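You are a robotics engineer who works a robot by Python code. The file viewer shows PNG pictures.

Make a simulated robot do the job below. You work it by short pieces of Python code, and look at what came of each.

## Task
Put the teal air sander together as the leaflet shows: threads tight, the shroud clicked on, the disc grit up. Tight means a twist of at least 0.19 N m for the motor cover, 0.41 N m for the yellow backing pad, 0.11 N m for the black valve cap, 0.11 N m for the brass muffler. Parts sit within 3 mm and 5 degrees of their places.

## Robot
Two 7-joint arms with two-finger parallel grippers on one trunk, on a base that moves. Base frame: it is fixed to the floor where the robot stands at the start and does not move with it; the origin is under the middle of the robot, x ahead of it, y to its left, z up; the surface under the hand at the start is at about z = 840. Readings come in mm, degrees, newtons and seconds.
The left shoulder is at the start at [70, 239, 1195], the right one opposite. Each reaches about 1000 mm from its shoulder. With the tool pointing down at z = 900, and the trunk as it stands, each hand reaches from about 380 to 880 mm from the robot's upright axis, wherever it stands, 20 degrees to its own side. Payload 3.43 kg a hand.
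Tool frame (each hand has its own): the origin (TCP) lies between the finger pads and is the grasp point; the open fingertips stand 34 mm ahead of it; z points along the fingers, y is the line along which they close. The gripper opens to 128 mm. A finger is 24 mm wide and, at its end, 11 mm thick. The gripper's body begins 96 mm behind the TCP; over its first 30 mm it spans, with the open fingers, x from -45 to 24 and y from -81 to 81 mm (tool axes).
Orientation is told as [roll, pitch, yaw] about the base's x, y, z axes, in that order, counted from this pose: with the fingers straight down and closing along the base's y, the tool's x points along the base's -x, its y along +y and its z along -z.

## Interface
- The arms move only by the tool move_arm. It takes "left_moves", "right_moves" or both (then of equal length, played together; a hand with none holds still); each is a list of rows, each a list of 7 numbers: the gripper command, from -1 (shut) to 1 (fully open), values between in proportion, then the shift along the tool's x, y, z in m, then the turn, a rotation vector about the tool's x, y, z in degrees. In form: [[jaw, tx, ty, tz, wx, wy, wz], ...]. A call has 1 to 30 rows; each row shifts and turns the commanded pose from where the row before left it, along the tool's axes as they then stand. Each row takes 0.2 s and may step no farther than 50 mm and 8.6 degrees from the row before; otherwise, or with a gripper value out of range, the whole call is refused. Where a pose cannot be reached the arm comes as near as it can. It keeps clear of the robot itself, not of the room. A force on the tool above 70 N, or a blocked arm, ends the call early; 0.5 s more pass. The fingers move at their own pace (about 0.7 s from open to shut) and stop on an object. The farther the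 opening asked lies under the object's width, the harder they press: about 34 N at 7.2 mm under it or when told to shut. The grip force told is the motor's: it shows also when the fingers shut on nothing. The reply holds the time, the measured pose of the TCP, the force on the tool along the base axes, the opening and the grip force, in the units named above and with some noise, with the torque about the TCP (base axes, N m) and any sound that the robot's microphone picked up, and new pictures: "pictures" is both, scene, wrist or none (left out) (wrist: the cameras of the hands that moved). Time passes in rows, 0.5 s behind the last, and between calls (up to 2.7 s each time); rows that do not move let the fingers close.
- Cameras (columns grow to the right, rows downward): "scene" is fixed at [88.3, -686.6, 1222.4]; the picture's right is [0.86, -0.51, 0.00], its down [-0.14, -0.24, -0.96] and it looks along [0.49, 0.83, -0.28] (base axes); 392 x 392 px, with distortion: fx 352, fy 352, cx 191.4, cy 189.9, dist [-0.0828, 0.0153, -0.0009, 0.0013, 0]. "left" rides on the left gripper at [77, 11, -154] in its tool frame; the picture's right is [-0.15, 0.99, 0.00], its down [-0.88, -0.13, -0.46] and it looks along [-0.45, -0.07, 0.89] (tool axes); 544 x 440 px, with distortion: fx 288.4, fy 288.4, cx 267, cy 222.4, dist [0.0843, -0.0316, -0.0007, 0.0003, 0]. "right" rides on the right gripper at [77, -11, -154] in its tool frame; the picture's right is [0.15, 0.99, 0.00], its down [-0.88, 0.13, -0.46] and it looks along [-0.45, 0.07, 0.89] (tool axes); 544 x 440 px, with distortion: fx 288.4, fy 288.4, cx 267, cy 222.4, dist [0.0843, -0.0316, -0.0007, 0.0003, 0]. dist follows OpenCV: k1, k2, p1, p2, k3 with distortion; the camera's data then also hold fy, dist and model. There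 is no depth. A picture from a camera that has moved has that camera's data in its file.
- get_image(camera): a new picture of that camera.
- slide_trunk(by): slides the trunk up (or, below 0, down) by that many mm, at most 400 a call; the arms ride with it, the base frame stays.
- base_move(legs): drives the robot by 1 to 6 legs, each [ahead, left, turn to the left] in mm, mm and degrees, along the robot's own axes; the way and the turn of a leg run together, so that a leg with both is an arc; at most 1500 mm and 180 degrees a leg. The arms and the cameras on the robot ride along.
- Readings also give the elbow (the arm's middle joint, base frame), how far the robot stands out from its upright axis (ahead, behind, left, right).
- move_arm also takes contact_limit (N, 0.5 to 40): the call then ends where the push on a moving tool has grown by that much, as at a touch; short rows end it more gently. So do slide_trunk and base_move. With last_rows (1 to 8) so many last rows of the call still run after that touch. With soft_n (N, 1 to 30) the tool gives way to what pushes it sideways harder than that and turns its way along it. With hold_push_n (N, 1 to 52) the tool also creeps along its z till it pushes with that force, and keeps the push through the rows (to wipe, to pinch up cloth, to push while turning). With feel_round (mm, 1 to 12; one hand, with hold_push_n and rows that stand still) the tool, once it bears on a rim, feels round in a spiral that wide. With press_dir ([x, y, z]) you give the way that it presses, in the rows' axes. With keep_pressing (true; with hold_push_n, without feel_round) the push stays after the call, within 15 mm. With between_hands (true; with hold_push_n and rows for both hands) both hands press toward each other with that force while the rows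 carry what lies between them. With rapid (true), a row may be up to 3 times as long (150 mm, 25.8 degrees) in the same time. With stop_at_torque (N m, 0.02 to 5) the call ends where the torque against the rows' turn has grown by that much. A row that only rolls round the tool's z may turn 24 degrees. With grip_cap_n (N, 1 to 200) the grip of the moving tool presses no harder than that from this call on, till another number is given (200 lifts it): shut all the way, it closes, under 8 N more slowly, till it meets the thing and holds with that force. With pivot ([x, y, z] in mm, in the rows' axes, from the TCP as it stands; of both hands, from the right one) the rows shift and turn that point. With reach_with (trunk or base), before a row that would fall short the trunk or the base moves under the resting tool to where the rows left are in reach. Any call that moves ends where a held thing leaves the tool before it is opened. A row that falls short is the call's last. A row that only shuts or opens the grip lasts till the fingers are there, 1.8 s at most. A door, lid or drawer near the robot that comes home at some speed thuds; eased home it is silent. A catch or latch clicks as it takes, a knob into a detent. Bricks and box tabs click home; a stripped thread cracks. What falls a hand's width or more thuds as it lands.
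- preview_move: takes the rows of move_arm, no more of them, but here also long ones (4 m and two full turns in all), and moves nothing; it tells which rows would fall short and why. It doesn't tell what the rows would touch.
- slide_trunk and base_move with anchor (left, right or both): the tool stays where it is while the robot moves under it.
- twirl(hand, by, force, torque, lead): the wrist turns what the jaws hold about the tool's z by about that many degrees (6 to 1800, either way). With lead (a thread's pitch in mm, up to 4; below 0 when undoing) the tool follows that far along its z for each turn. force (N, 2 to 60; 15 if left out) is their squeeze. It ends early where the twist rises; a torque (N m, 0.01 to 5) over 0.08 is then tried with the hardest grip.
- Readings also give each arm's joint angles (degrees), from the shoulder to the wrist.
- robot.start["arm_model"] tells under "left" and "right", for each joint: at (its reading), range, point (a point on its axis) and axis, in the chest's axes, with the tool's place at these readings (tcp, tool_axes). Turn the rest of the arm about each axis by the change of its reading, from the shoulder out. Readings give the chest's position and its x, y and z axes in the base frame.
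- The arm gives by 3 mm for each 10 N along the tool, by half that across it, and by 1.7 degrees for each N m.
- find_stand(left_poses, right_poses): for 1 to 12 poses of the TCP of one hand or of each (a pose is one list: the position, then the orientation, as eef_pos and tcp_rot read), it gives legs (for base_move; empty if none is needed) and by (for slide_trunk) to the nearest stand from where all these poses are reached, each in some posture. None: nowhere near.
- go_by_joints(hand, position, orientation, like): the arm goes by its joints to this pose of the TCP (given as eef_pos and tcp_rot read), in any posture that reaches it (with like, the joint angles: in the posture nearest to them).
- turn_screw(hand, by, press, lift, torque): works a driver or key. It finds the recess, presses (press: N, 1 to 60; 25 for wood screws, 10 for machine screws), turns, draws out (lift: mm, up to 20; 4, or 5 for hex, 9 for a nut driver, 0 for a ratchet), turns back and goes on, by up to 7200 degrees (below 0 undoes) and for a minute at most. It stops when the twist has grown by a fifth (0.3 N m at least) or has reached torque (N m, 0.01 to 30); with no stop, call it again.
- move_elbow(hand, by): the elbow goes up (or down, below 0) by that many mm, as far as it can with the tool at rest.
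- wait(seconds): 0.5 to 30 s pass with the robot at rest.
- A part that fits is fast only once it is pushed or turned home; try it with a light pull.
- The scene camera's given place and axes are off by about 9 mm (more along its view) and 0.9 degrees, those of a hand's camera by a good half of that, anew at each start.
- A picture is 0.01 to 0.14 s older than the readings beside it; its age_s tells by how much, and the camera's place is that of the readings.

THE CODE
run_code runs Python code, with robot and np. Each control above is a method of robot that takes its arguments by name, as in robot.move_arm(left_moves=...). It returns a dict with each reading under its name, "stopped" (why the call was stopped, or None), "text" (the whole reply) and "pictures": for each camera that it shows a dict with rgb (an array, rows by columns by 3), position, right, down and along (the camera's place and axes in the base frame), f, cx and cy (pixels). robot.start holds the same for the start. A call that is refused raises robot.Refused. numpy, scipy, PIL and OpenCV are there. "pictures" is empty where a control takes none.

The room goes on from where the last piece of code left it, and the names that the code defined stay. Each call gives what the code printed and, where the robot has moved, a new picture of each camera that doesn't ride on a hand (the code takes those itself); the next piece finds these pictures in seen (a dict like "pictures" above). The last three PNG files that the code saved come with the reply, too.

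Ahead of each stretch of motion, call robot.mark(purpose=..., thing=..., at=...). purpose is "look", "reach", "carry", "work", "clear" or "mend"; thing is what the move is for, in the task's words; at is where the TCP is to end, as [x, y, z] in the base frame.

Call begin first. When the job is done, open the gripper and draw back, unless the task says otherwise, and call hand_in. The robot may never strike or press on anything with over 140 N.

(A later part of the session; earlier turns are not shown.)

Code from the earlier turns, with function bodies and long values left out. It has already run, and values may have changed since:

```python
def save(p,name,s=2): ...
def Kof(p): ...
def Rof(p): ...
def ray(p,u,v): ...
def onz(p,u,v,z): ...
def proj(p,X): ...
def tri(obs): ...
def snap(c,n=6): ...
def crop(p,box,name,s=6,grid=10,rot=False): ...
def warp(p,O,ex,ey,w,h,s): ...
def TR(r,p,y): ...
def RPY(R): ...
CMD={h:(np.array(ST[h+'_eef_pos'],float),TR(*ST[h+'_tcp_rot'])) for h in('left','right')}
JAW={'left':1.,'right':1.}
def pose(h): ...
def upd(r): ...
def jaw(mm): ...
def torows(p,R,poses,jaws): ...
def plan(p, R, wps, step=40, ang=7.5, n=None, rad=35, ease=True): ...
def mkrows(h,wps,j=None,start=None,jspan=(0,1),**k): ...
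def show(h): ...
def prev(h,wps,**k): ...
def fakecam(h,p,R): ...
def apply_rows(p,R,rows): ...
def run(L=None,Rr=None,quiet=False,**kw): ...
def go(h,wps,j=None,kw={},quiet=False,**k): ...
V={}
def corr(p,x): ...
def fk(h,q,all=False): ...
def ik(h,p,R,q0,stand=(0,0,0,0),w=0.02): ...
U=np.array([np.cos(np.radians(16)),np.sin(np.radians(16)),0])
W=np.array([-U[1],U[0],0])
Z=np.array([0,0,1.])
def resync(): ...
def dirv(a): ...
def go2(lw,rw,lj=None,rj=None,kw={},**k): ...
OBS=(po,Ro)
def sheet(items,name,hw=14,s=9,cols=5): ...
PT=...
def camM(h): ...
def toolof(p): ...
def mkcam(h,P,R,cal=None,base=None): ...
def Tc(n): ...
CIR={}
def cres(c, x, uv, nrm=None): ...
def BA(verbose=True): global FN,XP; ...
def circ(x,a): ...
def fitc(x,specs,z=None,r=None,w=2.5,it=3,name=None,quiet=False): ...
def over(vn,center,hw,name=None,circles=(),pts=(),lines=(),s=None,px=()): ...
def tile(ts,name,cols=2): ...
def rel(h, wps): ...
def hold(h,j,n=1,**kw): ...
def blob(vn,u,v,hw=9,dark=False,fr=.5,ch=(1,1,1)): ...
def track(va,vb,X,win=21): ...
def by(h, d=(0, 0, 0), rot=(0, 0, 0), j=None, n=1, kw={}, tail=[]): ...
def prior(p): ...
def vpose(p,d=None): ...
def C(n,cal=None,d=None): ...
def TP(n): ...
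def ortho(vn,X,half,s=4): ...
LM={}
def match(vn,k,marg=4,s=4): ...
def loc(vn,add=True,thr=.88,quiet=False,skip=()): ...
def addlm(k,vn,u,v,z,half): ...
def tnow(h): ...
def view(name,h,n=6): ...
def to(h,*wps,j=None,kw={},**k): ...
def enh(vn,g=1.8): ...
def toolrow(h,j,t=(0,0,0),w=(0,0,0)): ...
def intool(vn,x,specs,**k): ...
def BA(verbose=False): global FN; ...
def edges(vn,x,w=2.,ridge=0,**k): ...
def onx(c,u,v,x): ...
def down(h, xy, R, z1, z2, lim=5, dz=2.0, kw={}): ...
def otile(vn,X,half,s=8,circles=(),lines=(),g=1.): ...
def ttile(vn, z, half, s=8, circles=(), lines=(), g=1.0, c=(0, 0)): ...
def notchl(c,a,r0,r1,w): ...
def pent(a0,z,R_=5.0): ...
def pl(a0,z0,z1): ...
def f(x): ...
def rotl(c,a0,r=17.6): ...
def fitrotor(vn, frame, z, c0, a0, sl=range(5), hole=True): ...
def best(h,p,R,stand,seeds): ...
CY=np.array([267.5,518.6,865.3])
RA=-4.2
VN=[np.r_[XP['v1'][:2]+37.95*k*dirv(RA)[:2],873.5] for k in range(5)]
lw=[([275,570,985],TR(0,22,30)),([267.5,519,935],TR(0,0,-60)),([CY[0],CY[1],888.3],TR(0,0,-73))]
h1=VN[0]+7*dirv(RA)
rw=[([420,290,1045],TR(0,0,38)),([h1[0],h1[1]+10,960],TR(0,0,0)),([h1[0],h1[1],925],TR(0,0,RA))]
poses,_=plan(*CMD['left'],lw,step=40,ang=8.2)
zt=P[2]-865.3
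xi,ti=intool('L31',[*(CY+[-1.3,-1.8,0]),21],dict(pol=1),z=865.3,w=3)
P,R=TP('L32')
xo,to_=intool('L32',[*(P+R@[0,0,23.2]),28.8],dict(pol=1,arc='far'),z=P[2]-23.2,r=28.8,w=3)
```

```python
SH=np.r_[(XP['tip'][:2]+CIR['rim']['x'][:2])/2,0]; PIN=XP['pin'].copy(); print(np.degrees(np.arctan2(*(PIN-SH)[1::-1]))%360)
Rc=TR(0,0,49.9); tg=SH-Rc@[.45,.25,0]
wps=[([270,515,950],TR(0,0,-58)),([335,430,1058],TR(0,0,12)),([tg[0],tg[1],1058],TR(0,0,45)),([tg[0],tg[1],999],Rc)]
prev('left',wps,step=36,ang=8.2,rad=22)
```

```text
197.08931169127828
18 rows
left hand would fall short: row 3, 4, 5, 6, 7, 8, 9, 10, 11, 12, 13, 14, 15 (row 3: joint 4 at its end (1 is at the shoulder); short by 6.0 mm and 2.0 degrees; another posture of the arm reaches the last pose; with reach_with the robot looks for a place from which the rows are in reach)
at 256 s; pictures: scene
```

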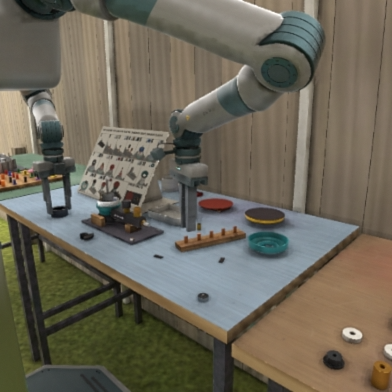

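```python
wps=[([285,520,915],TR(0,0,-63)),([390,490,970],TR(0,0,-25)),([415,420,1056],TR(0,0,15)),([tg[0],tg[1],1056],TR(0,0,42)),([tg[0],tg[1],999],Rc)]
prev('left',wps,step=36,ang=8.2,rad=22)
```

```text
17 rows
every row is in reach
at 256 s; pictures: scene
```

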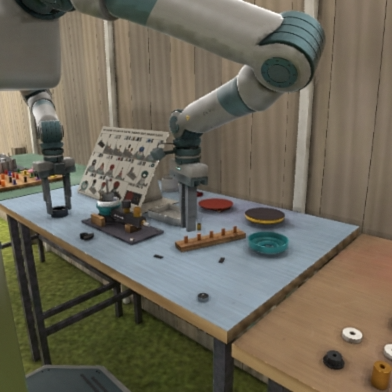

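```python
robot.mark(purpose='carry',thing='cylinder',at=[tg[0],tg[1],960])
r=to('left',*wps,step=36,ang=8.2,rad=22)
view('L33','left'); P,R=loc('L33'); save(V['L33'],'b.png')
g=P+R@[.45,.25,23.2]; gb=P+R@[.45,.25,48.2]; print(gb-SH)
tile([over(enh('L33',1.3),(270,185),62,circles=[[*g,28.8],[*gb,28.8],CIR['rim']['x']],pts=[XP['tip'],PIN])],'a.png',1); del V['tmp']
```

```text
["left joints allow a turn about the tool's z of: [360.0, -40.0]"]
left pos [ 394.4  353.5 1001. ] rot [ 0.1 -0.2 49.6] F [-0.6, 0.4, -1.7] T [-0.01, -0.01, -0.01] open 57.5 grip 20.7 q [54.9, 19.7, -98.3, 132.2, 51.9, -97.9, 146.9] stop None
   miss [ 1.2  -0.35  1.45]
L33 d [-0.57 -0.41 -0.48 -0.02 -0.    0.03] {'boltA': [-0.1, 0.2], 'boltB': [0.1, -0.1], 'boltD': [-0.1, -0.2], 'blk': [-0.0, -0.0]}
    L33 pose [393.99 353.33 999.97] [ 0.11 -0.22 49.61] n 4
[  0.68  -0.55 951.77]
at 260 s; pictures: scene, b.png, a.png
```

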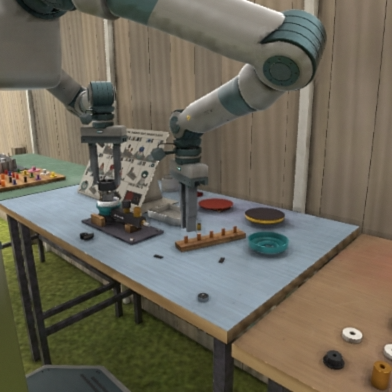

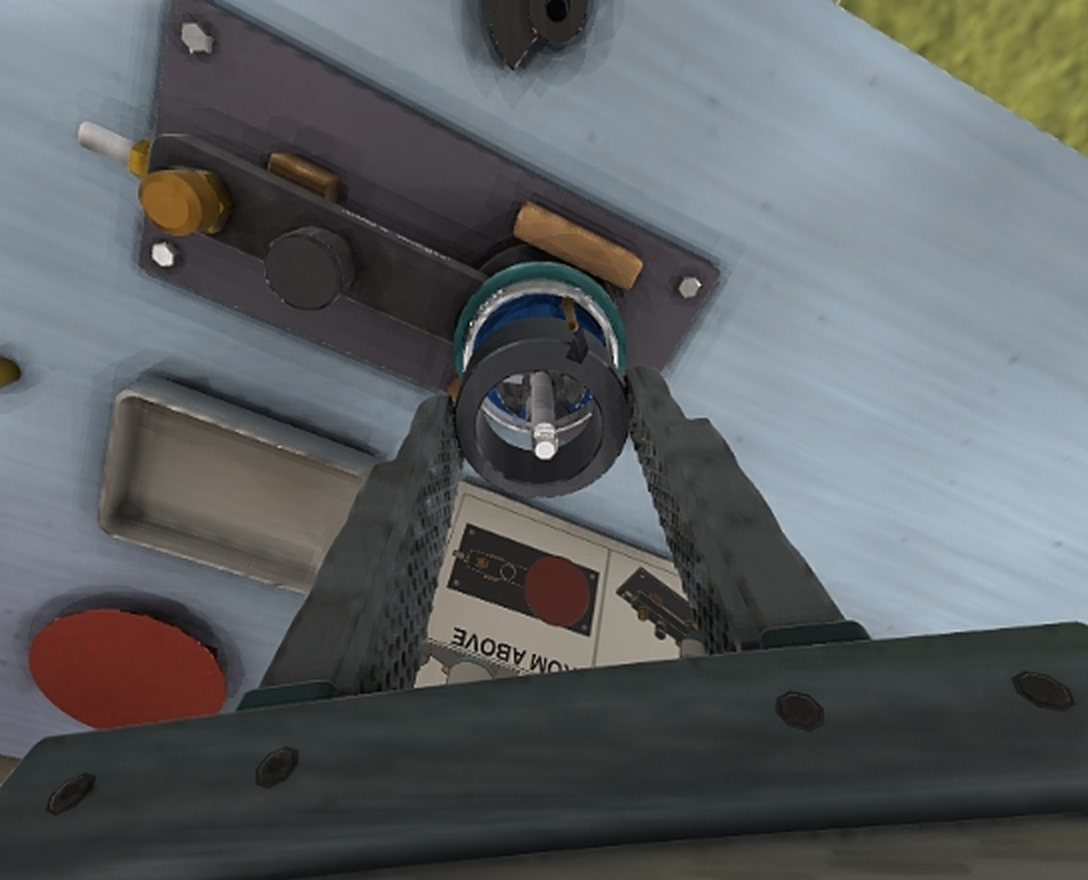

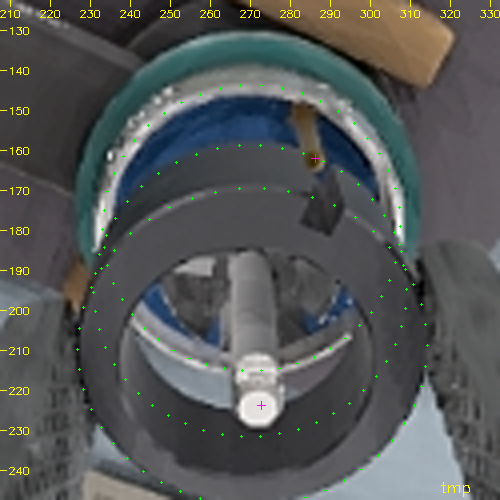

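```python
r=down('left',(P[0]-.7,P[1]+.55),TR(0,0,50),998,956.5,lim=6,dz=3)
view('L34','left'); P,R=loc('L34'); g=P+R@[.45,.25,23.2]; print(g-SH)
tile([over(enh('L34',1.4),(270,195),55,circles=[[*g,28.8],[SH[0],SH[1],937.2,17.7]],pts=[XP['tip'],PIN])],'a.png',1); del V['tmp']
```

```text
left pos [393.1 352.7 992.3] rot [ 0.1 -0.3 50.1] F [3.0, 0.3, -2.9] T [0.04, -0.23, 0.03] open 57.5 grip 20.8 q [54.0, 20.0, -98.7, 131.5, 50.5, -97.6, 146.7] stop stopped in row 6 (left hand): the force on the tool changed by as much as was asked; the commanded pose now lies on the row's line, as far along as the tool got
   err [0. 0. 0.]
    ["left joints allow a turn about the tool's z of: [360.0, -40.0]", "stopped in row 6 (left hand): the force on the tool changed by as much as was asked; the commanded pose now lies on the row's line, as far along as the tool got"]
L34 d [ 0.55  0.43  0.21 -0.01 -0.03  0.06] {'boltA': [-0.0, 0.1], 'boltD': [-0.2, -0.1], 'blk': [0.2, 0.1]}
    L34 pose [393.42 353.75 991.62] [ 0.05 -0.35 50.16] n 3
[  0.13  -0.22 968.42]
at 262 s; pictures: scene, a.png
```

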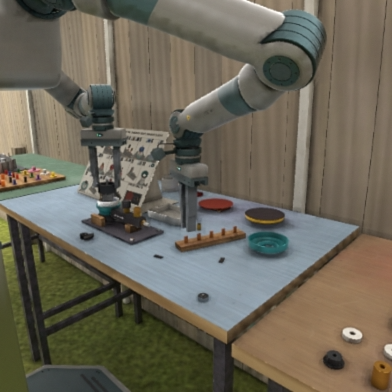

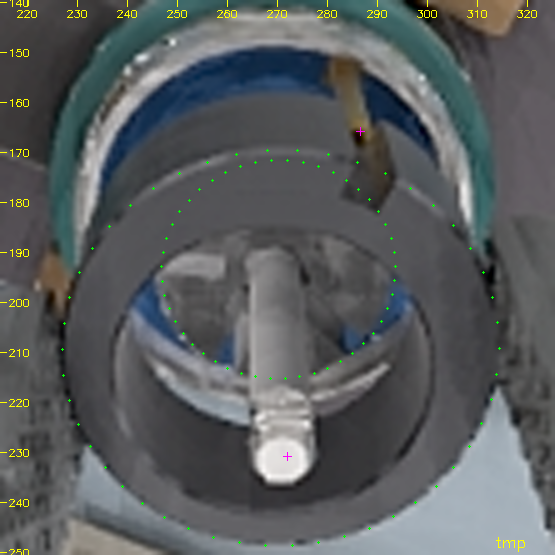

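```python
p,R_=CMD['left']
poses=[(p+[.8,-.1,0],R_)]+[(p+[.8,-.1,-3*i],R_) for i in range(1,13)]
r=run(L=torows(p,R_,poses,[-1]*len(poses)),contact_limit=7)
view('L35','left'); P,R=loc('L35'); g=P+R@[.45,.25,23.2]; print(g-SH)
tile([over(enh('L35',1.4),(270,205),55,circles=[[*g,28.8],[SH[0],SH[1],937.2,17.7]],pts=[XP['tip'],PIN])],'a.png',1); del V['tmp']
```

```text
left pos [393.1 352.7 992.3] rot [ 0.1 -0.2 50.1] F [0.8, 0.0, -3.0] T [0.02, -0.06, 0.04] open 57.5 grip 20.9 q [53.8, 20.0, -98.5, 131.4, 50.6, -97.6, 146.5] stop stopped in row 4 (left hand): the force on the tool changed by as much as was asked; the commanded pose now lies on the row's line, as far along as the tool got
   err [0. 0. 0.]
    ["left joints allow a turn about the tool's z of: [360.0, -40.0]", "stopped in row 4 (left hand): the force on the tool changed by as much as was asked; the commanded pose now lies on the row's line, as far along as the tool got"]
L35 d [ 0.29  0.42  0.31 -0.   -0.02  0.03] {'boltA': [-0.0, 0.1], 'boltD': [-0.1, 0.0], 'blk': [0.2, -0.1]}
    L35 pose [393.14 353.73 991.71] [ 0.09 -0.25 50.11] n 3
[ -0.18  -0.25 968.51]
at 263 s; pictures: scene, a.png
```

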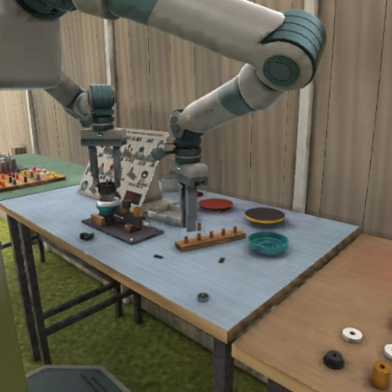

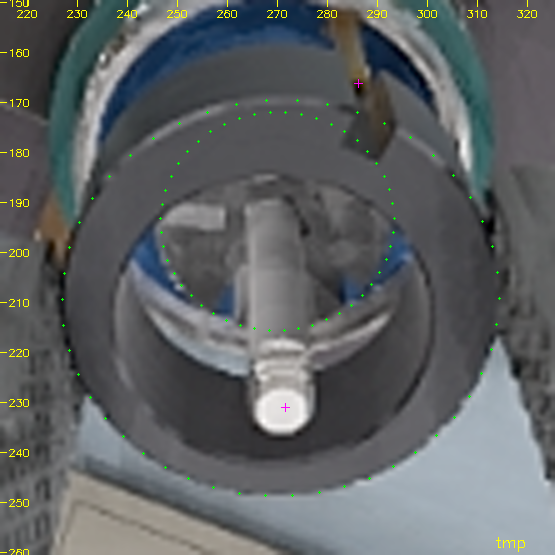

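```python
ts=[]
for v in('L33','L34','L35'):
    P,R=TP(v); ls=[]
    for z in(22.5,47.3): ls.append([P+R@np.r_[q,z] for q in notchl([.45,.25],33,24.4,28.8,5.3)])
    ts.append(over(enh(v,1.8),(288,167),19,lines=ls,circles=[[*PIN,1.9],[PIN[0],PIN[1],925,1.9]]))
ts+=[over(enh(v,1.8),(288,167),19) for v in('L33','L34','L35')]
tile(ts,'a.png',3); del V['tmp']
```

```text
at 263 s; pictures: a.png
```

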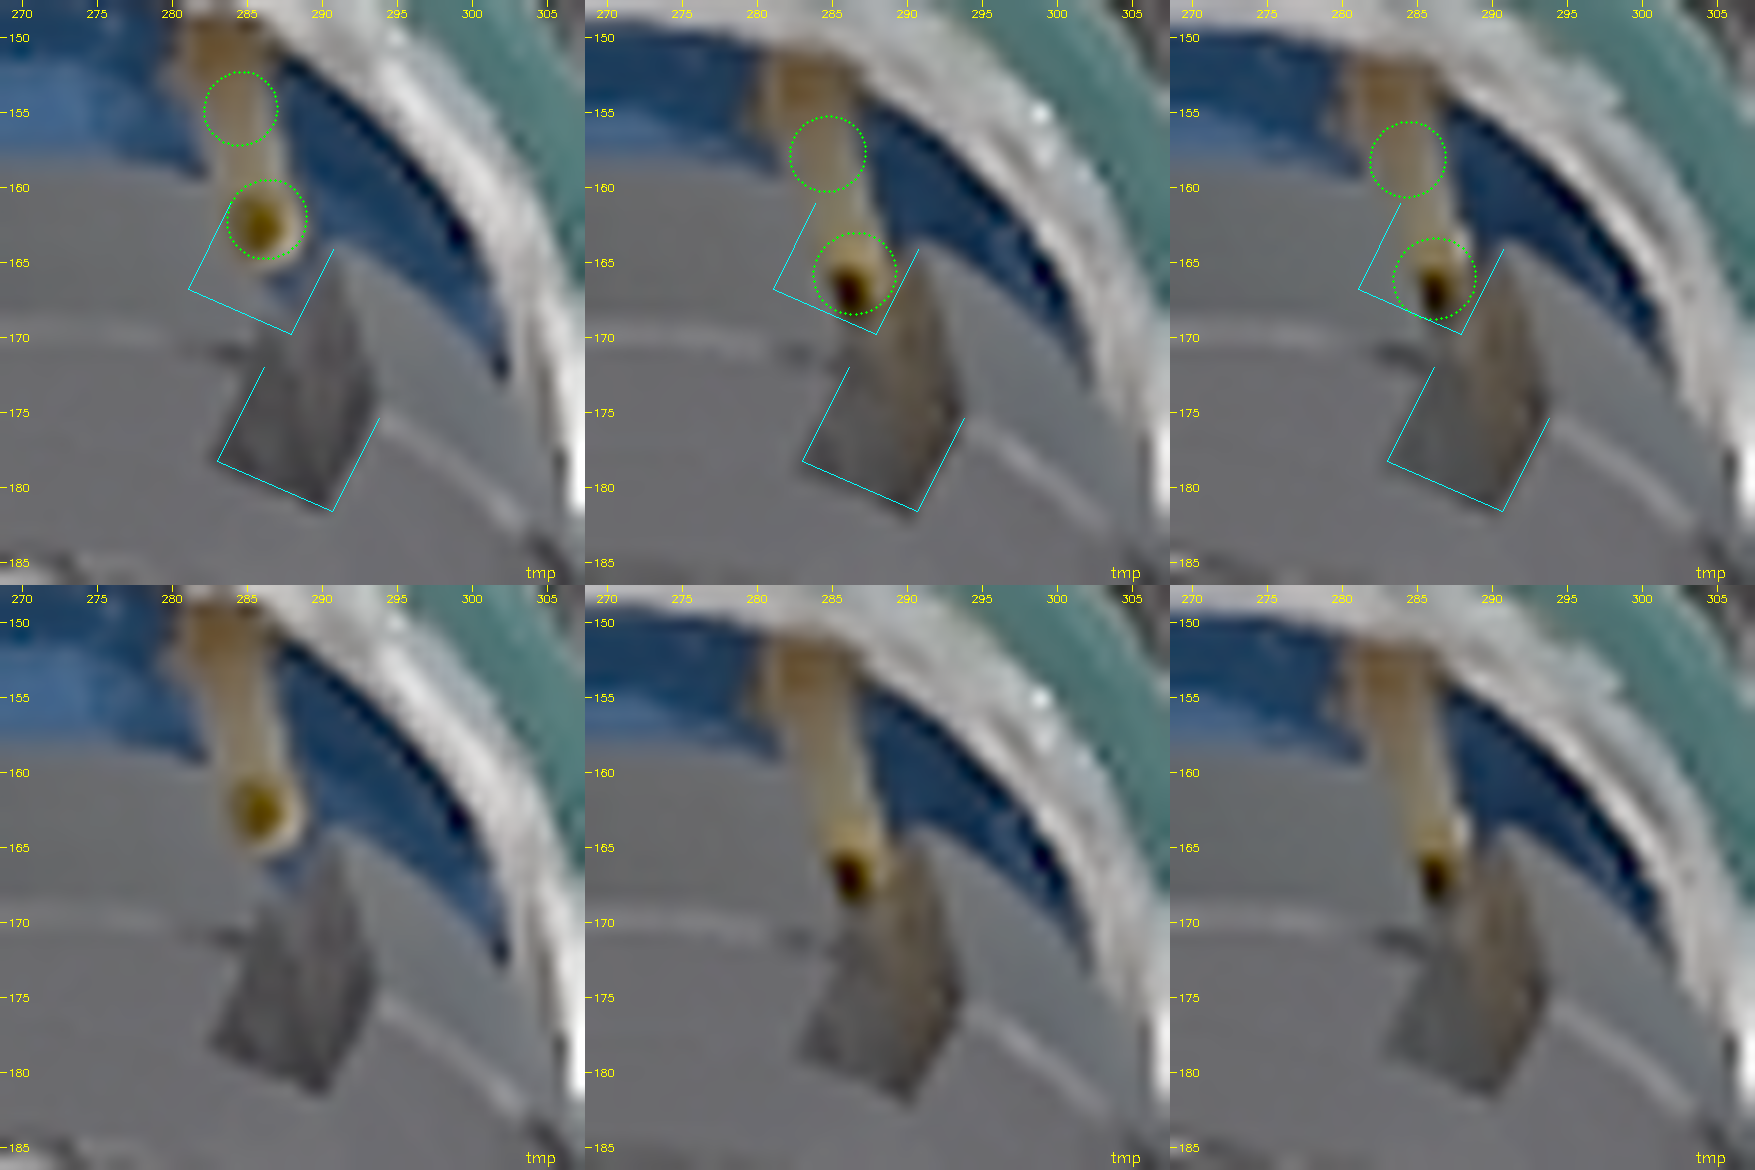

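```python
p,R_=CMD['left']
poses=[(p+[.6,.6,1.5],R_),(p+[1.0,.9,1.2],R_)]+[(p+[1.0,.9,-2.8*i],R_) for i in range(1,14)]
r=run(L=torows(p,R_,poses,[-1]*len(poses)),contact_limit=7)
view('L36','left'); P,R=loc('L36'); g=P+R@[.9,.25,22]; print(g-SH)
tile([over(enh('L36',1.4),(270,205),55,circles=[[*g,28.8],[SH[0],SH[1],937.2,17.7]],pts=[XP['tip'],PIN])],'a.png',1); del V['tmp']
```

```text
left pos [393.4 354.2 960.1] rot [ 0.3 -0.2 50.1] F [-0.4, 0.1, -0.9] T [-0.05, -0.05, 0.01] open 57.5 grip 20.8 q [51.4, 20.7, -100.0, 127.9, 47.1, -94.8, 143.7] stop stopped in row 15 (left hand): the force on the tool changed by as much as was asked; the commanded pose now lies on the row's line, as far along as the tool got
   err [0. 0. 0.]
    ["left joints allow a turn about the tool's z of: [350.0, -50.0]", "stopped in row 15 (left hand): the force on the tool changed by as much as was asked; the commanded pose now lies on the row's line, as far along as the tool got"]
L36 d [ 0.82 -0.59  0.07 -0.03 -0.02  0.04] {'boltA': [-0.0, 0.1], 'boltD': [-0.1, -0.1], 'blk': [-0.0, 0.1]}
    L36 pose [393.98 353.78 960.75] [ 0.18 -0.19 50.15] n 3
[  0.32  -0.55 938.75]
at 267 s; pictures: scene, a.png
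```

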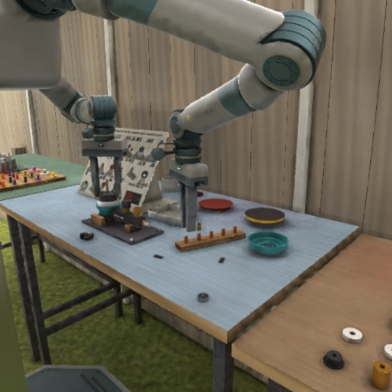

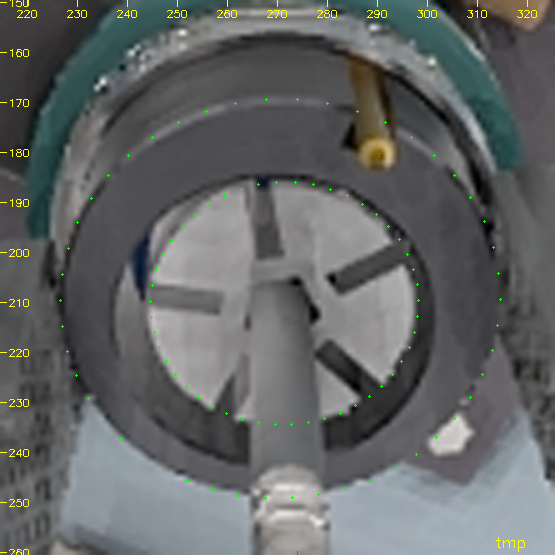

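```python
robot.mark(purpose='clear',thing='cylinder',at=OBS[0].round().tolist())
P,R=TP('L36'); p,R_=CMD['left']
pre=torows(p,R_,[(p,R_),(p+[0,0,3],R_)],[jaw(67),jaw(68)])
w=rel('left',[([P[0],P[1],1052],TR(0,0,52)),([358,440,1045],TR(0,32,82)),OBS])
j0=JAW['left']; JAW['left']=jaw(68); rows=pre+mkrows('left',w,jaw(78),start=(p+[0,0,3],R_),jspan=(.3,1),step=36,ang=8,rad=15); JAW['left']=j0
print(len(rows),robot.preview_move(left_moves=rows)['text'])
```

```text
17 every row is in reach
at 267 s; pictures: scene
```

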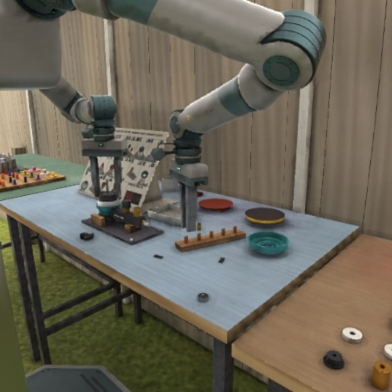

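```python
r=run(L=rows)
view('L37','left'); loc('L37'); view('R44','right'); P,R=loc('R44')
g=np.array([SH[0],SH[1],937.5])
tile([over(enh('L37',1.3),g-[0,0,8],45,circles=[[*g,28.8],[*g,17.7]]),over('R44',VN[0],22,pts=[VN[0],XP['rk1'],XP['rk2'],VN[1]])],'a.png'); del V['tmp']
print(fitrotor('L36','base',937.2,SH[:2],15.5))
```

```text
left pos [321.2 483.  978.3] rot [  1.   66.2 105.9] F [0.5, -0.3, 0.1] T [0.01, 0.01, 0.01] open 77.4 grip 0.1 q [7.4, 67.0, -64.5, 118.0, 130.5, -28.5, 71.3] stop None
   err [-0.26  0.27 -0.91]
    ["left joints allow a turn about the tool's z of: [260.0, -130.0]"]
L37 d [ 0.46  0.33 -0.27  0.03 -0.01  0.04] {'boltA': [0.0, -0.0], 'boltB': [-0.1, 0.0], 'cw': [-0.0, 0.1], 'dv': [-0.1, 0.0]}
    L37 pose [321.6  483.71 977.81] [  0.91  66.16 105.82] n 4
R44 d [ 0.27  1.36 -2.39  0.03  0.   -0.01] {'boltA': [-0.1, 0.0], 'dv': [0.2, -0.1]}
    R44 pose [514.4   65.57 924.54] [-0.09  0.16 -4.26] n 2
(array([393.58, 353.74,  15.06]), np.float64(6.705321850735459))
at 271 s; pictures: scene, a.png
```

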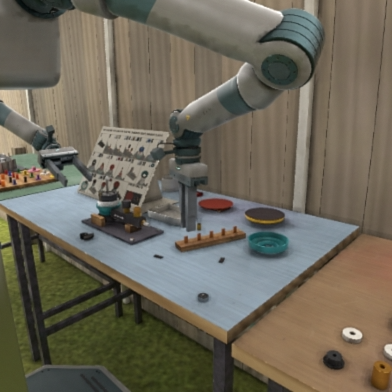

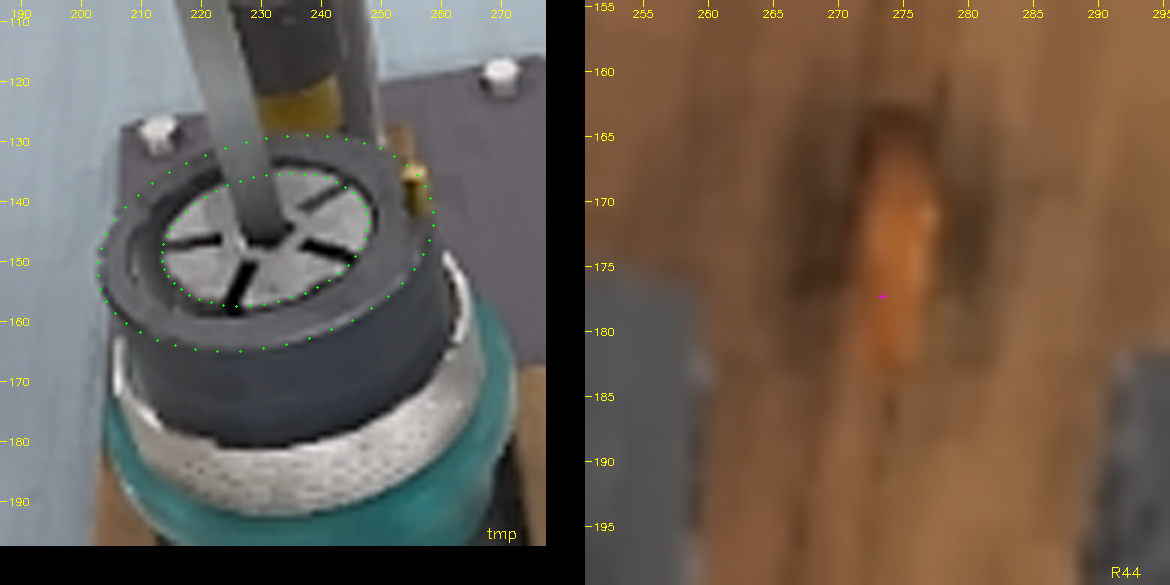

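```python
del V['R43']
PT['rk1']['R44']=(305.7,142.5);PT['rk2']['R44']=(253.7,135.3);PT['dv2']['R44']=blob('R44',267,36.5,26,True);PT['dv']['R44']=blob('R44',143,196.5,20,True);PT['boltA']['R44']=blob('R44',450.5,153.5,11,fr=.7)
PT['v1']['R44']=(274.6,177.2);PT['v2']['R44']=(267.8,222.0);PT['v3']['R44']=(261.8,261);PT['spacer']['R44']=blob('R44',366,276.5,7,True)
sheet([('R44',*PT[k]['R44'],k) for k in ['rk1','rk2','dv2','dv','boltA','v1','v2','v3','spacer']],'a.png',hw=12,s=11,cols=5)
BA()
for k in ['rk1','rk2','dv2','dv','boltA','v1','v2','v3','v4','spacer']: print(k,XP[k],{v:(proj(C(v),XP[k])[0]-uv).round(1).tolist() for v,uv in PT[k].items() if v in('R44','R3','R28','L17')})
print(TP('R44')[0],XP['tip'],XP['pin'],CIR['rim']['x'])
```

```text
BA rms 0.48 {'left': array([ 4.07, -1.98,  4.26, -0.25, -0.21,  0.31]), 'right': array([-5.48, -3.41,  3.34, -0.01,  0.08,  0.25])} [-0.47  0.66 -0.58] sd [0.32 0.26 0.49 0.04 0.05 0.05 0.25 0.2  0.39 0.04 0.05 0.04]
rk1 [485.11  86.37 854.22] {'R3': [0.2, 0.2], 'R28': [-0.1, -0.3], 'L17': [-0.4, -0.0], 'R44': [-0.5, -0.2]}
rk2 [482.63  47.18 854.55] {'R3': [0.1, 0.0], 'R28': [0.1, -0.4], 'L17': [0.4, -0.2], 'R44': [-0.1, -0.0]}
dv2 [421.05  52.43 840.92] {'R44': [0.1, 0.0]}
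dv [543.86 -46.52 842.25] {'R3': [-0.1, 0.4], 'L17': [-0.0, -0.1], 'R28': [-1.0, 0.1], 'R44': [-0.0, 0.3]}
boltA [487.81 197.   852.21] {'L17': [-0.1, -0.1], 'R28': [-0.0, 0.2], 'R44': [-0.0, 0.1]}
v1 [507.52  64.99 873.02] {'R3': [-0.3, 0.1], 'R28': [0.4, 0.1], 'L17': [0.1, -0.1], 'R44': [0.5, -0.4]}
v2 [545.41  62.33 872.82] {'R3': [0.1, -0.4], 'R28': [0.1, 0.1], 'L17': [-0.1, 0.3], 'R44': [0.0, 0.3]}
v3 [582.63  59.84 873.47] {'R3': [0.1, -0.2], 'L17': [0.1, 0.2], 'R44': [-0.0, 0.3]}
v4 [620.96  56.76 873.78] {'R3': [0.0, -0.1], 'L17': [-0.1, -0.0]}
spacer [604.32 157.47 857.09] {'R3': [0.0, -0.0], 'R28': [0.1, -0.1], 'R44': [0.1, -0.3]}
[514.07  64.01 927.21] [392.9  354.06 993.54] [367.27 346.07 945.6 ] [392.81 353.84 917.71  31.23]
at 271 s; pictures: a.png
```

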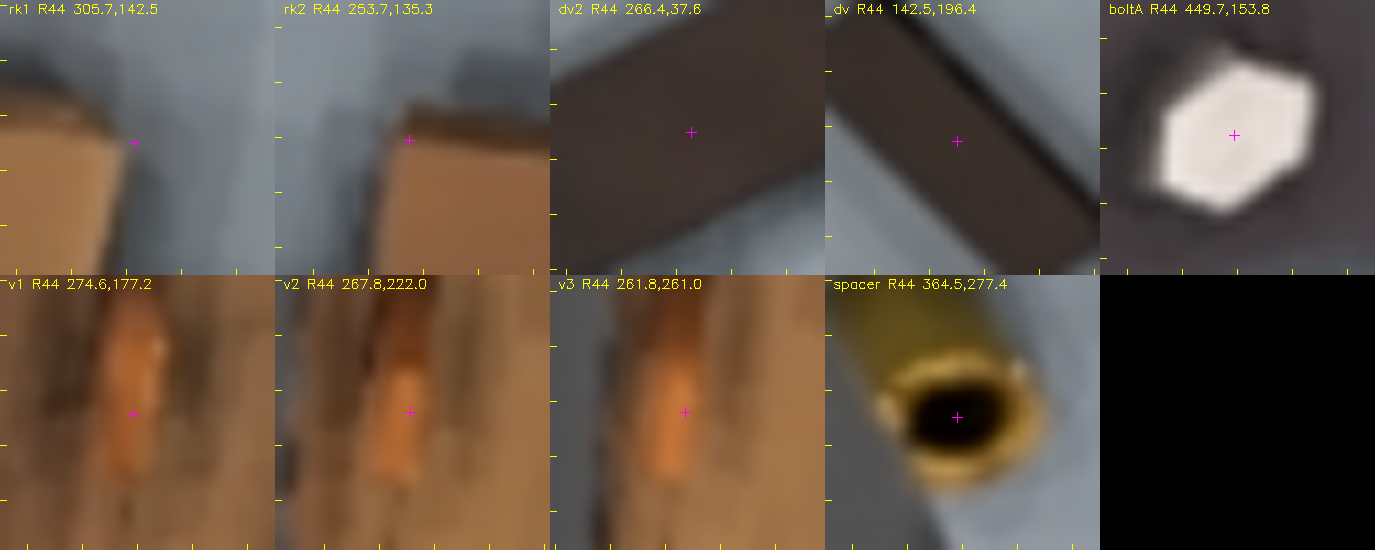

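```python
PT['rk1']['R44']=(305.0,142.5)
for k,hf in dict(rk1=9,rk2=9,dv2=18,spacer=9).items(): LM[k]=(['R44'],hf)
LM['dv'][0].append('R44'); LM['boltA'][0].append('R44')
VN=[XP['v1'].copy(),XP['v2'].copy(),XP['v3'].copy(),XP['v4'].copy(),XP['v4']+37.9*dirv(RA)]
for v_ in VN: v_[2]=873.2
RV=TR(0,0,RA)
robot.mark(purpose='reach',thing='vane 1',at=(VN[0]+7*dirv(RA)+[0,0,26.3]).round().tolist())
r=to('right',(VN[0]+7*dirv(RA)+[0,0,26.3],RV),j=jaw(12),step=12)
view('R45','right'); P,R=loc('R45'); t=R.T@(VN[0]-P); print(t)
def rect(x0,x1,y0,y1): return [[x0,y0],[x1,y0],[x1,y1],[x0,y1],[x0,y0]]
tile([ttile('R45',t[2],14,s=24,c=(7,0),lines=[rect(t[0]-4.75,t[0]+4.75,t[1]-1.3,t[1]+1.3)],g=1.5),over(enh('R45',1.5),(273,190),25)],'a.png'); del V['tmp']
```

```text
["right joints allow a turn about the tool's z of: [310.0, -120.0]"]
right pos [514.7  64.8 898.5] rot [ 0.2  0.  -4.2] F [0.3, 0.3, 0.8] T [-0.02, 0.02, 0.0] open 12.7 grip 0.1 q [52.8, 55.3, -105.5, 123.9, -136.6, 67.4, -79.3] stop None
   miss [-0.02  0.25 -1.02]
R45 d [-0.63 -0.34  1.31 -0.07 -0.01  0.03] {'boltA': [-0.1, -0.0], 'dv': [-0.2, 0.2], 'rk1': [0.4, -0.3], 'rk2': [-0.1, 0.1]}
    R45 pose [513.85  64.38 899.79] [ 0.04  0.   -4.13] n 4
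[ 6.36  0.13 26.59]
at 273 s; pictures: scene, a.png
```

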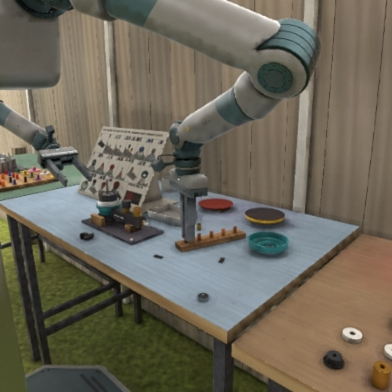

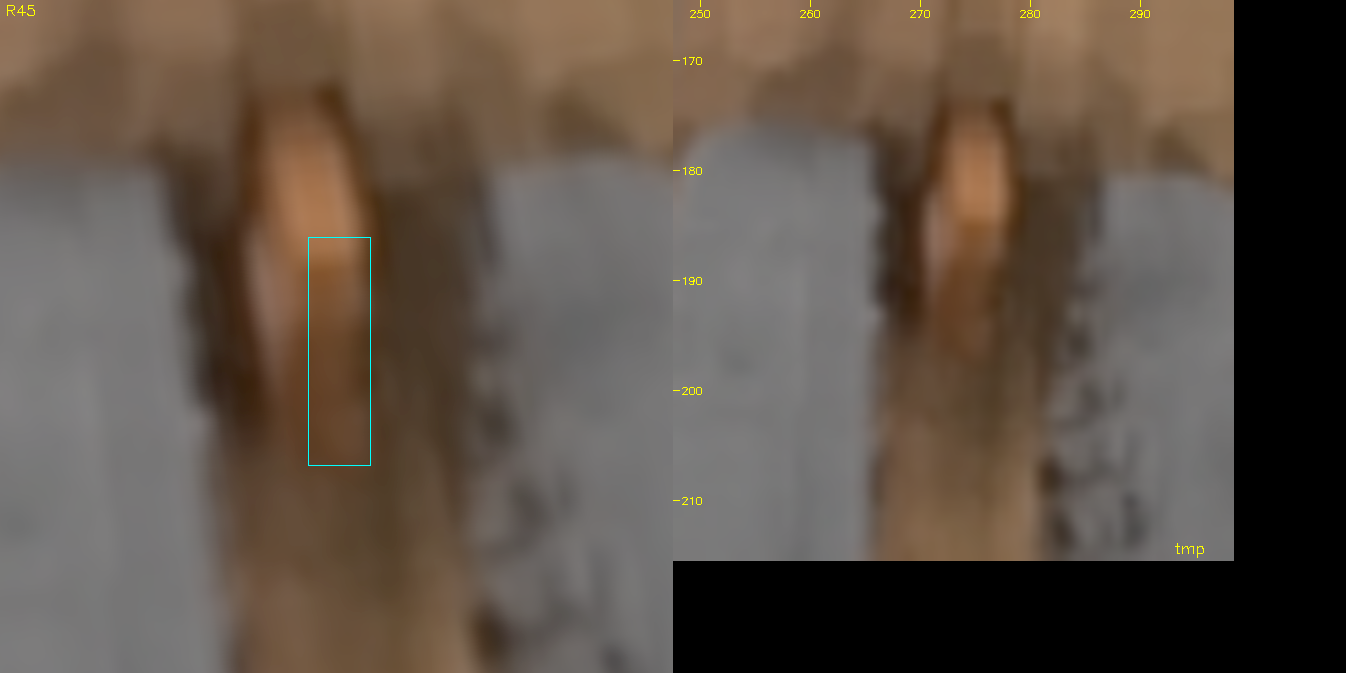

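```python
SH=np.r_[(XP['tip'][:2]+CIR['rim']['x'][:2])/2,0]
r=hold('right',-1,grip_cap_n=20)
view('R46','right')
VX=6.2; VB=51.1; SA=15.2
def slotpose(a,z,dr=0,vx=None): return (SH+(13+(VX if vx is None else vx)+dr)*dirv(a)+[0,0,z],TR(0,0,a))
P,R=TP('R45')
wps=[(P+[0,0,35],RV),([500,230,1010],TR(0,0,8)),slotpose(SA,1008,40),slotpose(SA,995,.7)]
robot.mark(purpose='carry',thing='vane 1',at=slotpose(SA,975)[0].round().tolist())
r=to('right',*wps,step=40,rad=18)
view('R47','right'); P,R=loc('R47'); view('L38','left'); loc('L38',quiet=True)
def vanel(P,R,vx,vy=0,zt=26.6,zb=51.1): return [[P+R@[vx+sx*4.75,vy,z] for sx,z in((1,zt),(1,zb),(-1,zb),(-1,zt),(1,zt))]]
def slotl(a): return [[np.r_[q,937.2] for q in notchl(SH,a,7.6,17.7,3.3)]]
tile([over(enh('R46',1.5),(273,185),25),over(enh('R47',1.3),(273,168),45,lines=vanel(P,R,VX)+sum([slotl(SA+72*k) for k in range(5)],[])),over(enh('L38',1.3),SH+[0,0,945],34,lines=vanel(P,R,VX)+slotl(SA))],'a.png',3); del V['tmp']; save(V['R47'],'b.png')
```

```text
right pos [514.8  64.3 898.8] rot [ 0.1  0.1 -4.2] F [-0.6, -0.1, 0.0] T [-0.03, 0.04, -0.01] open 2.1 grip 14.7 q [52.9, 55.3, -105.5, 123.9, -136.4, 67.4, -79.4] stop None
   err [-0.25 -1.01  1.1 ]
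    ["right joints allow a turn about the tool's z of: [310.0, -120.0]"]
    ["right joints allow a turn about the tool's z of: [260.0, -140.0]"]
right pos [413.4 360.4 994.5] rot [-0.1  0.1 15.1] F [0.3, -0.6, -0.4] T [0.02, 0.02, 0.03] open 1.9 grip 20.8 q [60.2, 10.7, -101.7, 122.2, -123.8, 92.0, -66.0] stop None
   miss [ 1.1   1.53 -0.92]
R47 d [-0.29 -0.42 -0.15  0.03 -0.02 -0.02] {'boltA': [-0.3, 0.0], 'boltB': [0.3, 0.1], 'boltD': [0.1, 0.0], 'boltC': [-0.2, 0.2], 'blk': [-0.1, -0.4]}
    R47 pose [412.87 360.28 993.94] [-0.    0.04 15.09] n 5
at 277 s; pictures: scene, a.png, b.png
```

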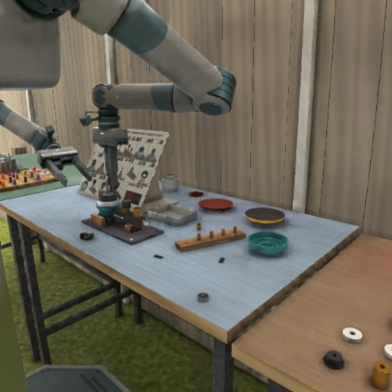

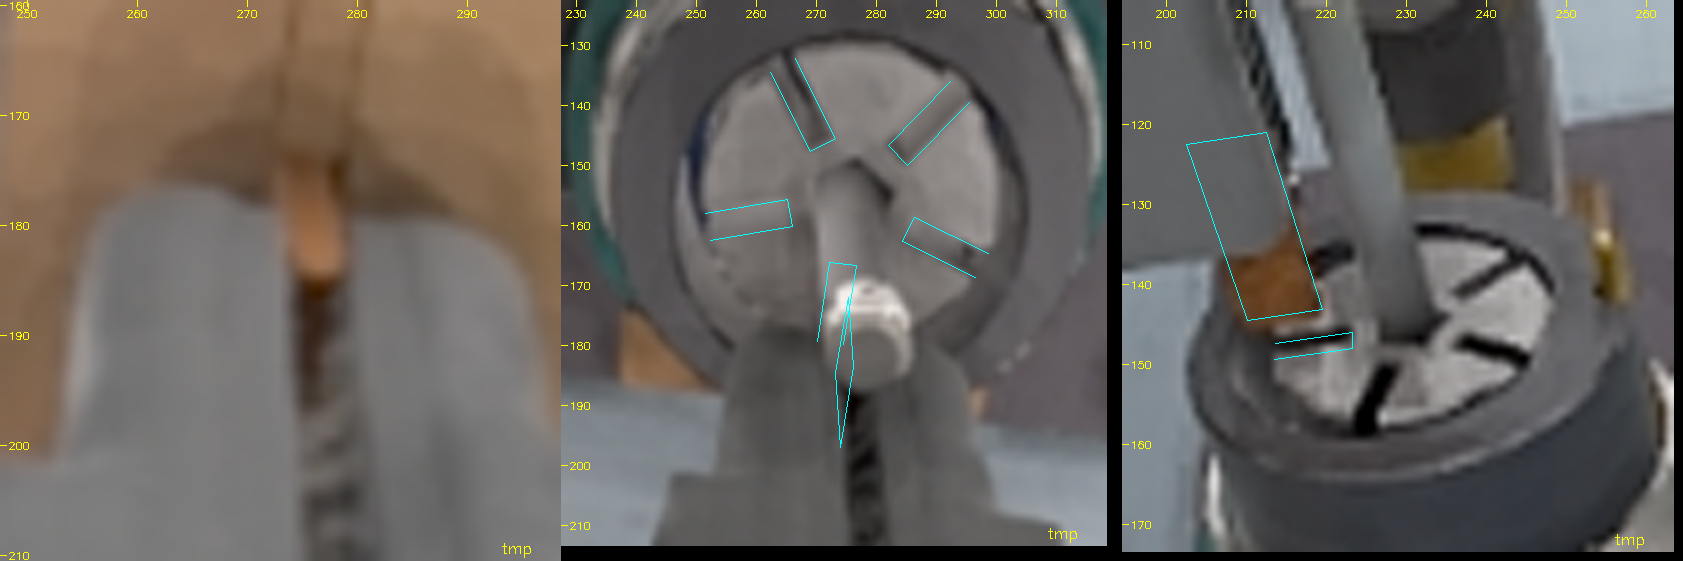

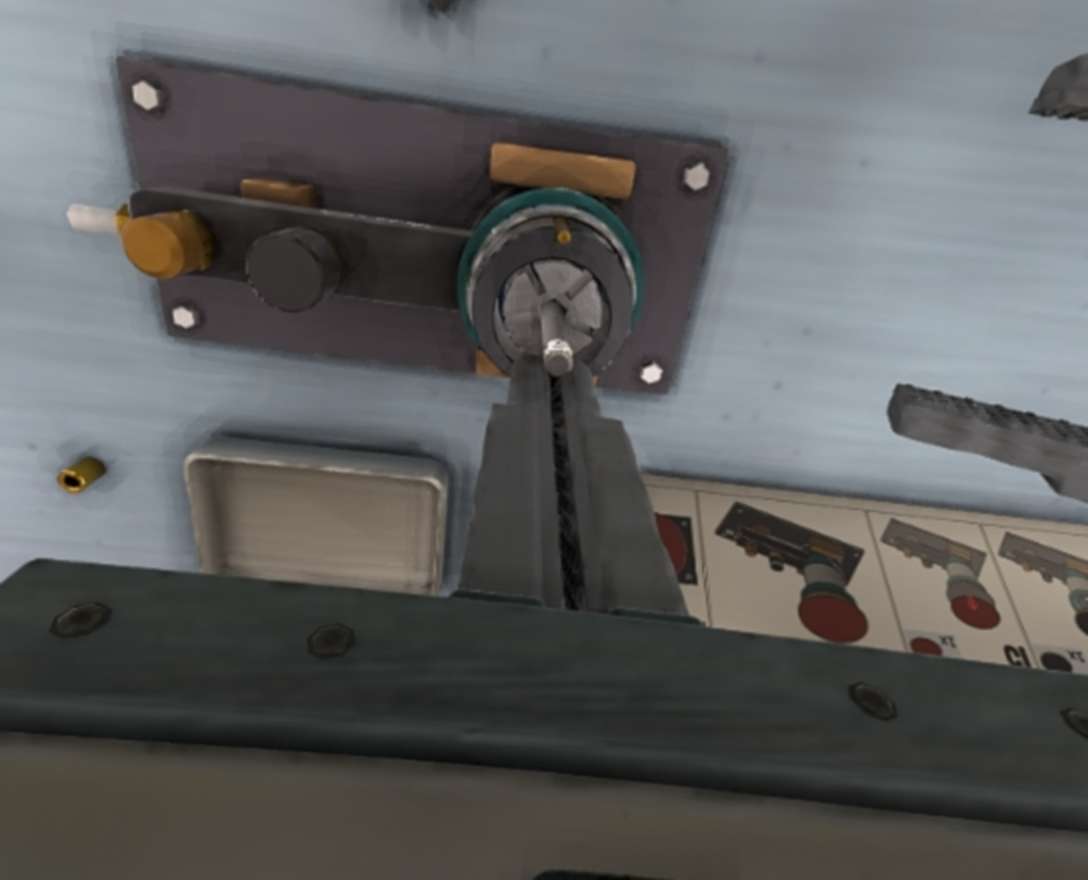

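```python
def onplane(c,u,v,P,n):
    d=ray(c,u,v); return c['position']+d*((P-c['position'])@n)/(d@n)
P,R=TP('R47')
print('rotor in L38',fitrotor('L38','base',937.2,SH[:2],15.2,sl=[1,2,3]),fitrotor('L38','base',938.2,SH[:2],15.2,sl=[1,2,3]))
print('rotor in R47',fitrotor('R47','base',937.2,SH[:2],15.2,sl=[2,3,4]),fitrotor('R47','base',938.2,SH[:2],15.2,sl=[2,3,4]),SH)
print('tip',proj(C('R47'),XP['tip']),'pin',proj(C('R47'),XP['pin']),blob('R47',282,118,5,ch=(1,1,-2)))
fl=[[P+R@np.array(q) for q in([12,12,10],[12,12,34],[-12,12,34])],[P+R@np.array(q) for q in([12,1,10],[12,1,34],[12,12,34])]]
tile([over(enh('L38',1.3),(214,138),18,lines=vanel(P,R,VX)+slotl(SA)+fl,s=20),over(enh('L38',1.3),(214,138),18,s=20)],'a.png'); del V['tmp']
```

```text
rotor in L38 (array([393.28, 352.75,  15.17]), np.float64(3.9100428857142027)) (array([392.68, 354.1 ,  15.23]), np.float64(3.9366162897426213))
rotor in R47 (array([392.78, 354.79,  18.59]), np.float64(1.6285267128550676)) (array([392.58, 354.63,  18.44]), np.float64(1.6383814422839504)) [392.86 353.95   0.  ]
tip [[279.02 182.06]] pin [[281.46 118.02]] (np.float64(281.51621301775145), np.float64(117.74461538461539))
at 277 s; pictures: a.png
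```

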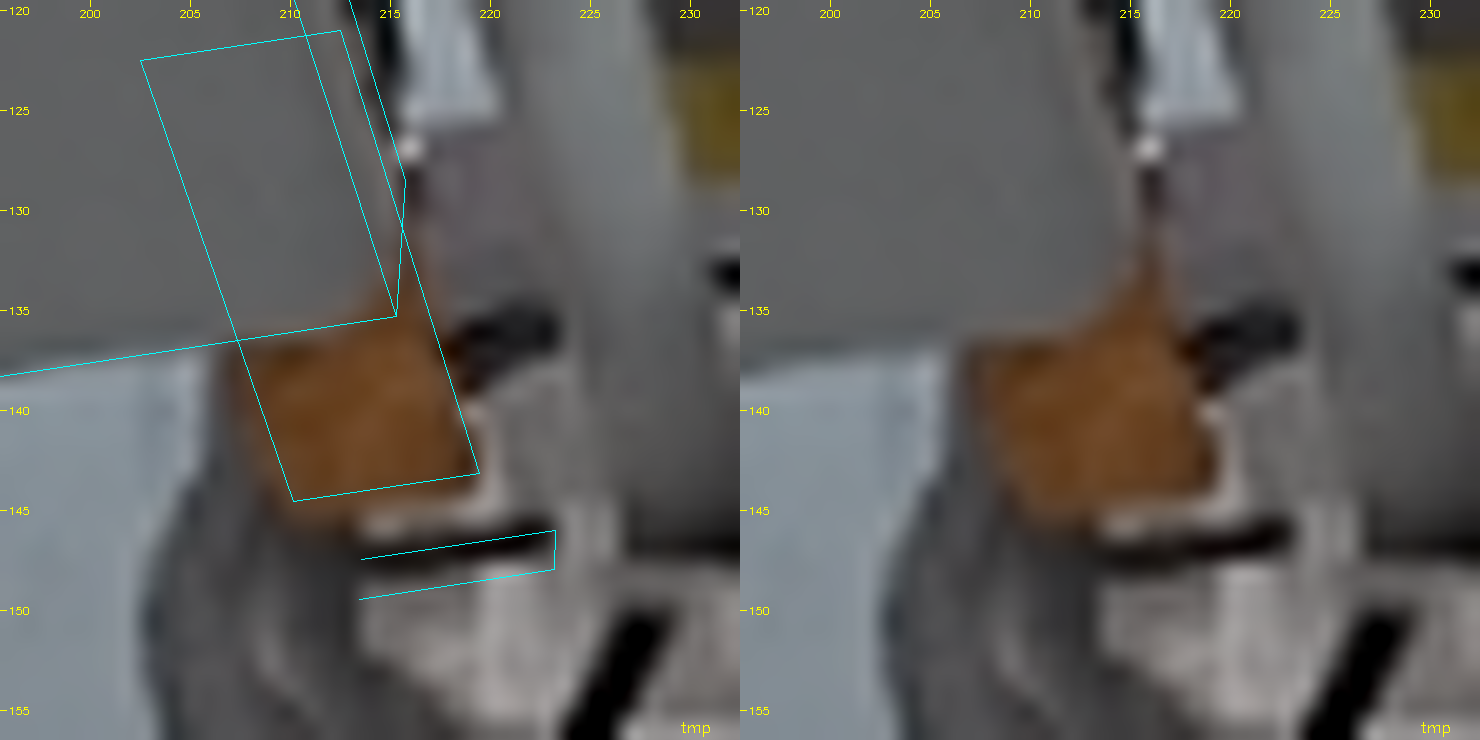

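```python
ZR=938.2; VX=5.8; VB=51.7
def slotpose(a,z,dr=0,vx=None): return (SH+(13.3+(VX if vx is None else vx)+dr)*dirv(a)+[0,0,z],TR(0,0,a))
def slotl(a): return [[np.r_[q,ZR] for q in notchl(SH,a,7.6,17.7,3.3)]]
def vanel(P,R,vx,vy=0,zt=26.6,zb=None): return [[P+R@[vx+sx*5,vy,z] for sx,z in((1,zt),(1,zb or VB),(-1,zb or VB),(-1,zt),(1,zt))]]
def slotoff(vn,a):
    P,R=TP(vn); b=P+R@[VX,-.1,VB]; d=b-(SH+13.3*dirv(a)); print('radial %.2f tangential %.2f above %.2f'%(d@dirv(a),d@dirv(a+90),b[2]-ZR)); return d*[1,1,0]
LM['pin']=(['R47'],3.5); PT['pin']['R47']=(281.5,117.8)
for k in('boltA','boltB','boltC','boltD','blk'): LM[k][0].append('R47') if 'R47' in PT[k] else None
r=to('right',slotpose(SA,991.6),step=3)
view('R48','right'); P,R=loc('R48'); d=slotoff('R48',SA)
```

```text
["right joints allow a turn about the tool's z of: [260.0, -140.0]"]
right pos [411.1 357.5 991.5] rot [-0.1  0.1 15.1] F [-0.3, 0.0, -0.2] T [0.04, -0.01, -0.01] open 1.9 grip 21.5 q [60.0, 10.7, -102.0, 122.4, -124.2, 91.9, -65.8] stop None
   miss [-0.1  -1.27  0.08]
R48 d [0.36 0.81 0.2  0.04 0.   0.02] {'boltA': [-0.3, -0.0], 'boltB': [0.2, 0.2], 'boltD': [0.2, 0.1], 'boltC': [-0.0, -0.0], 'blk': [-0.0, -0.5], 'pin': [-0.1, 0.1]}
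    R48 pose [411.56 358.49 991.88] [-0.01  0.05 15.09] n 6
radial 0.09 tangential -0.62 above 1.99
at 278 s; pictures: scene
```

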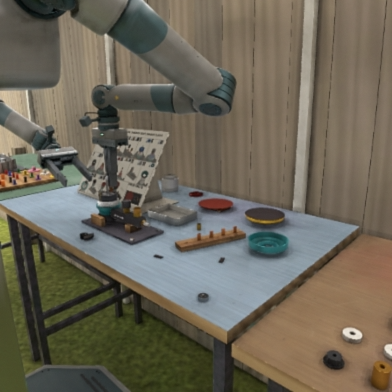

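```python
def insert(h,d,depth,lim=4,dz=1.6):
    p,R_=CMD[h]; n=int(np.ceil(depth/dz)); d=np.array(d,float)
    poses=[(p+d,R_)]+[(p+d-[0,0,depth*i/n],R_) for i in range(1,n+1)]
    return run(**{'L' if h=='left' else 'Rr':torows(p,R_,poses,[JAW[h]]*len(poses))},contact_limit=lim)
r=insert('right',.42*dirv(SA+90),15.5)
view('R49','right'); P,R=loc('R49',quiet=True); d=slotoff('R49',SA); view('L39','left'); loc('L39',quiet=True)
tile([over(enh('L39',1.3),SH+[0,0,940],30,lines=vanel(P,R,VX)+slotl(SA))],'a.png',1); del V['tmp']
```

```text
right pos [411.9 357.3 977.6] rot [-0.1  0.1 15.1] F [-0.2, -0.9, -0.1] T [0.0, 0.02, 0.01] open 1.9 grip 21.2 q [59.0, 10.9, -103.1, 120.9, -125.7, 90.6, -66.7] stop None
   err [ 1.09 -2.02  1.52]
    ["right joints allow a turn about the tool's z of: [260.0, -140.0]"]
radial 0.05 tangential -0.48 above -12.92
at 280 s; pictures: scene, a.png
```

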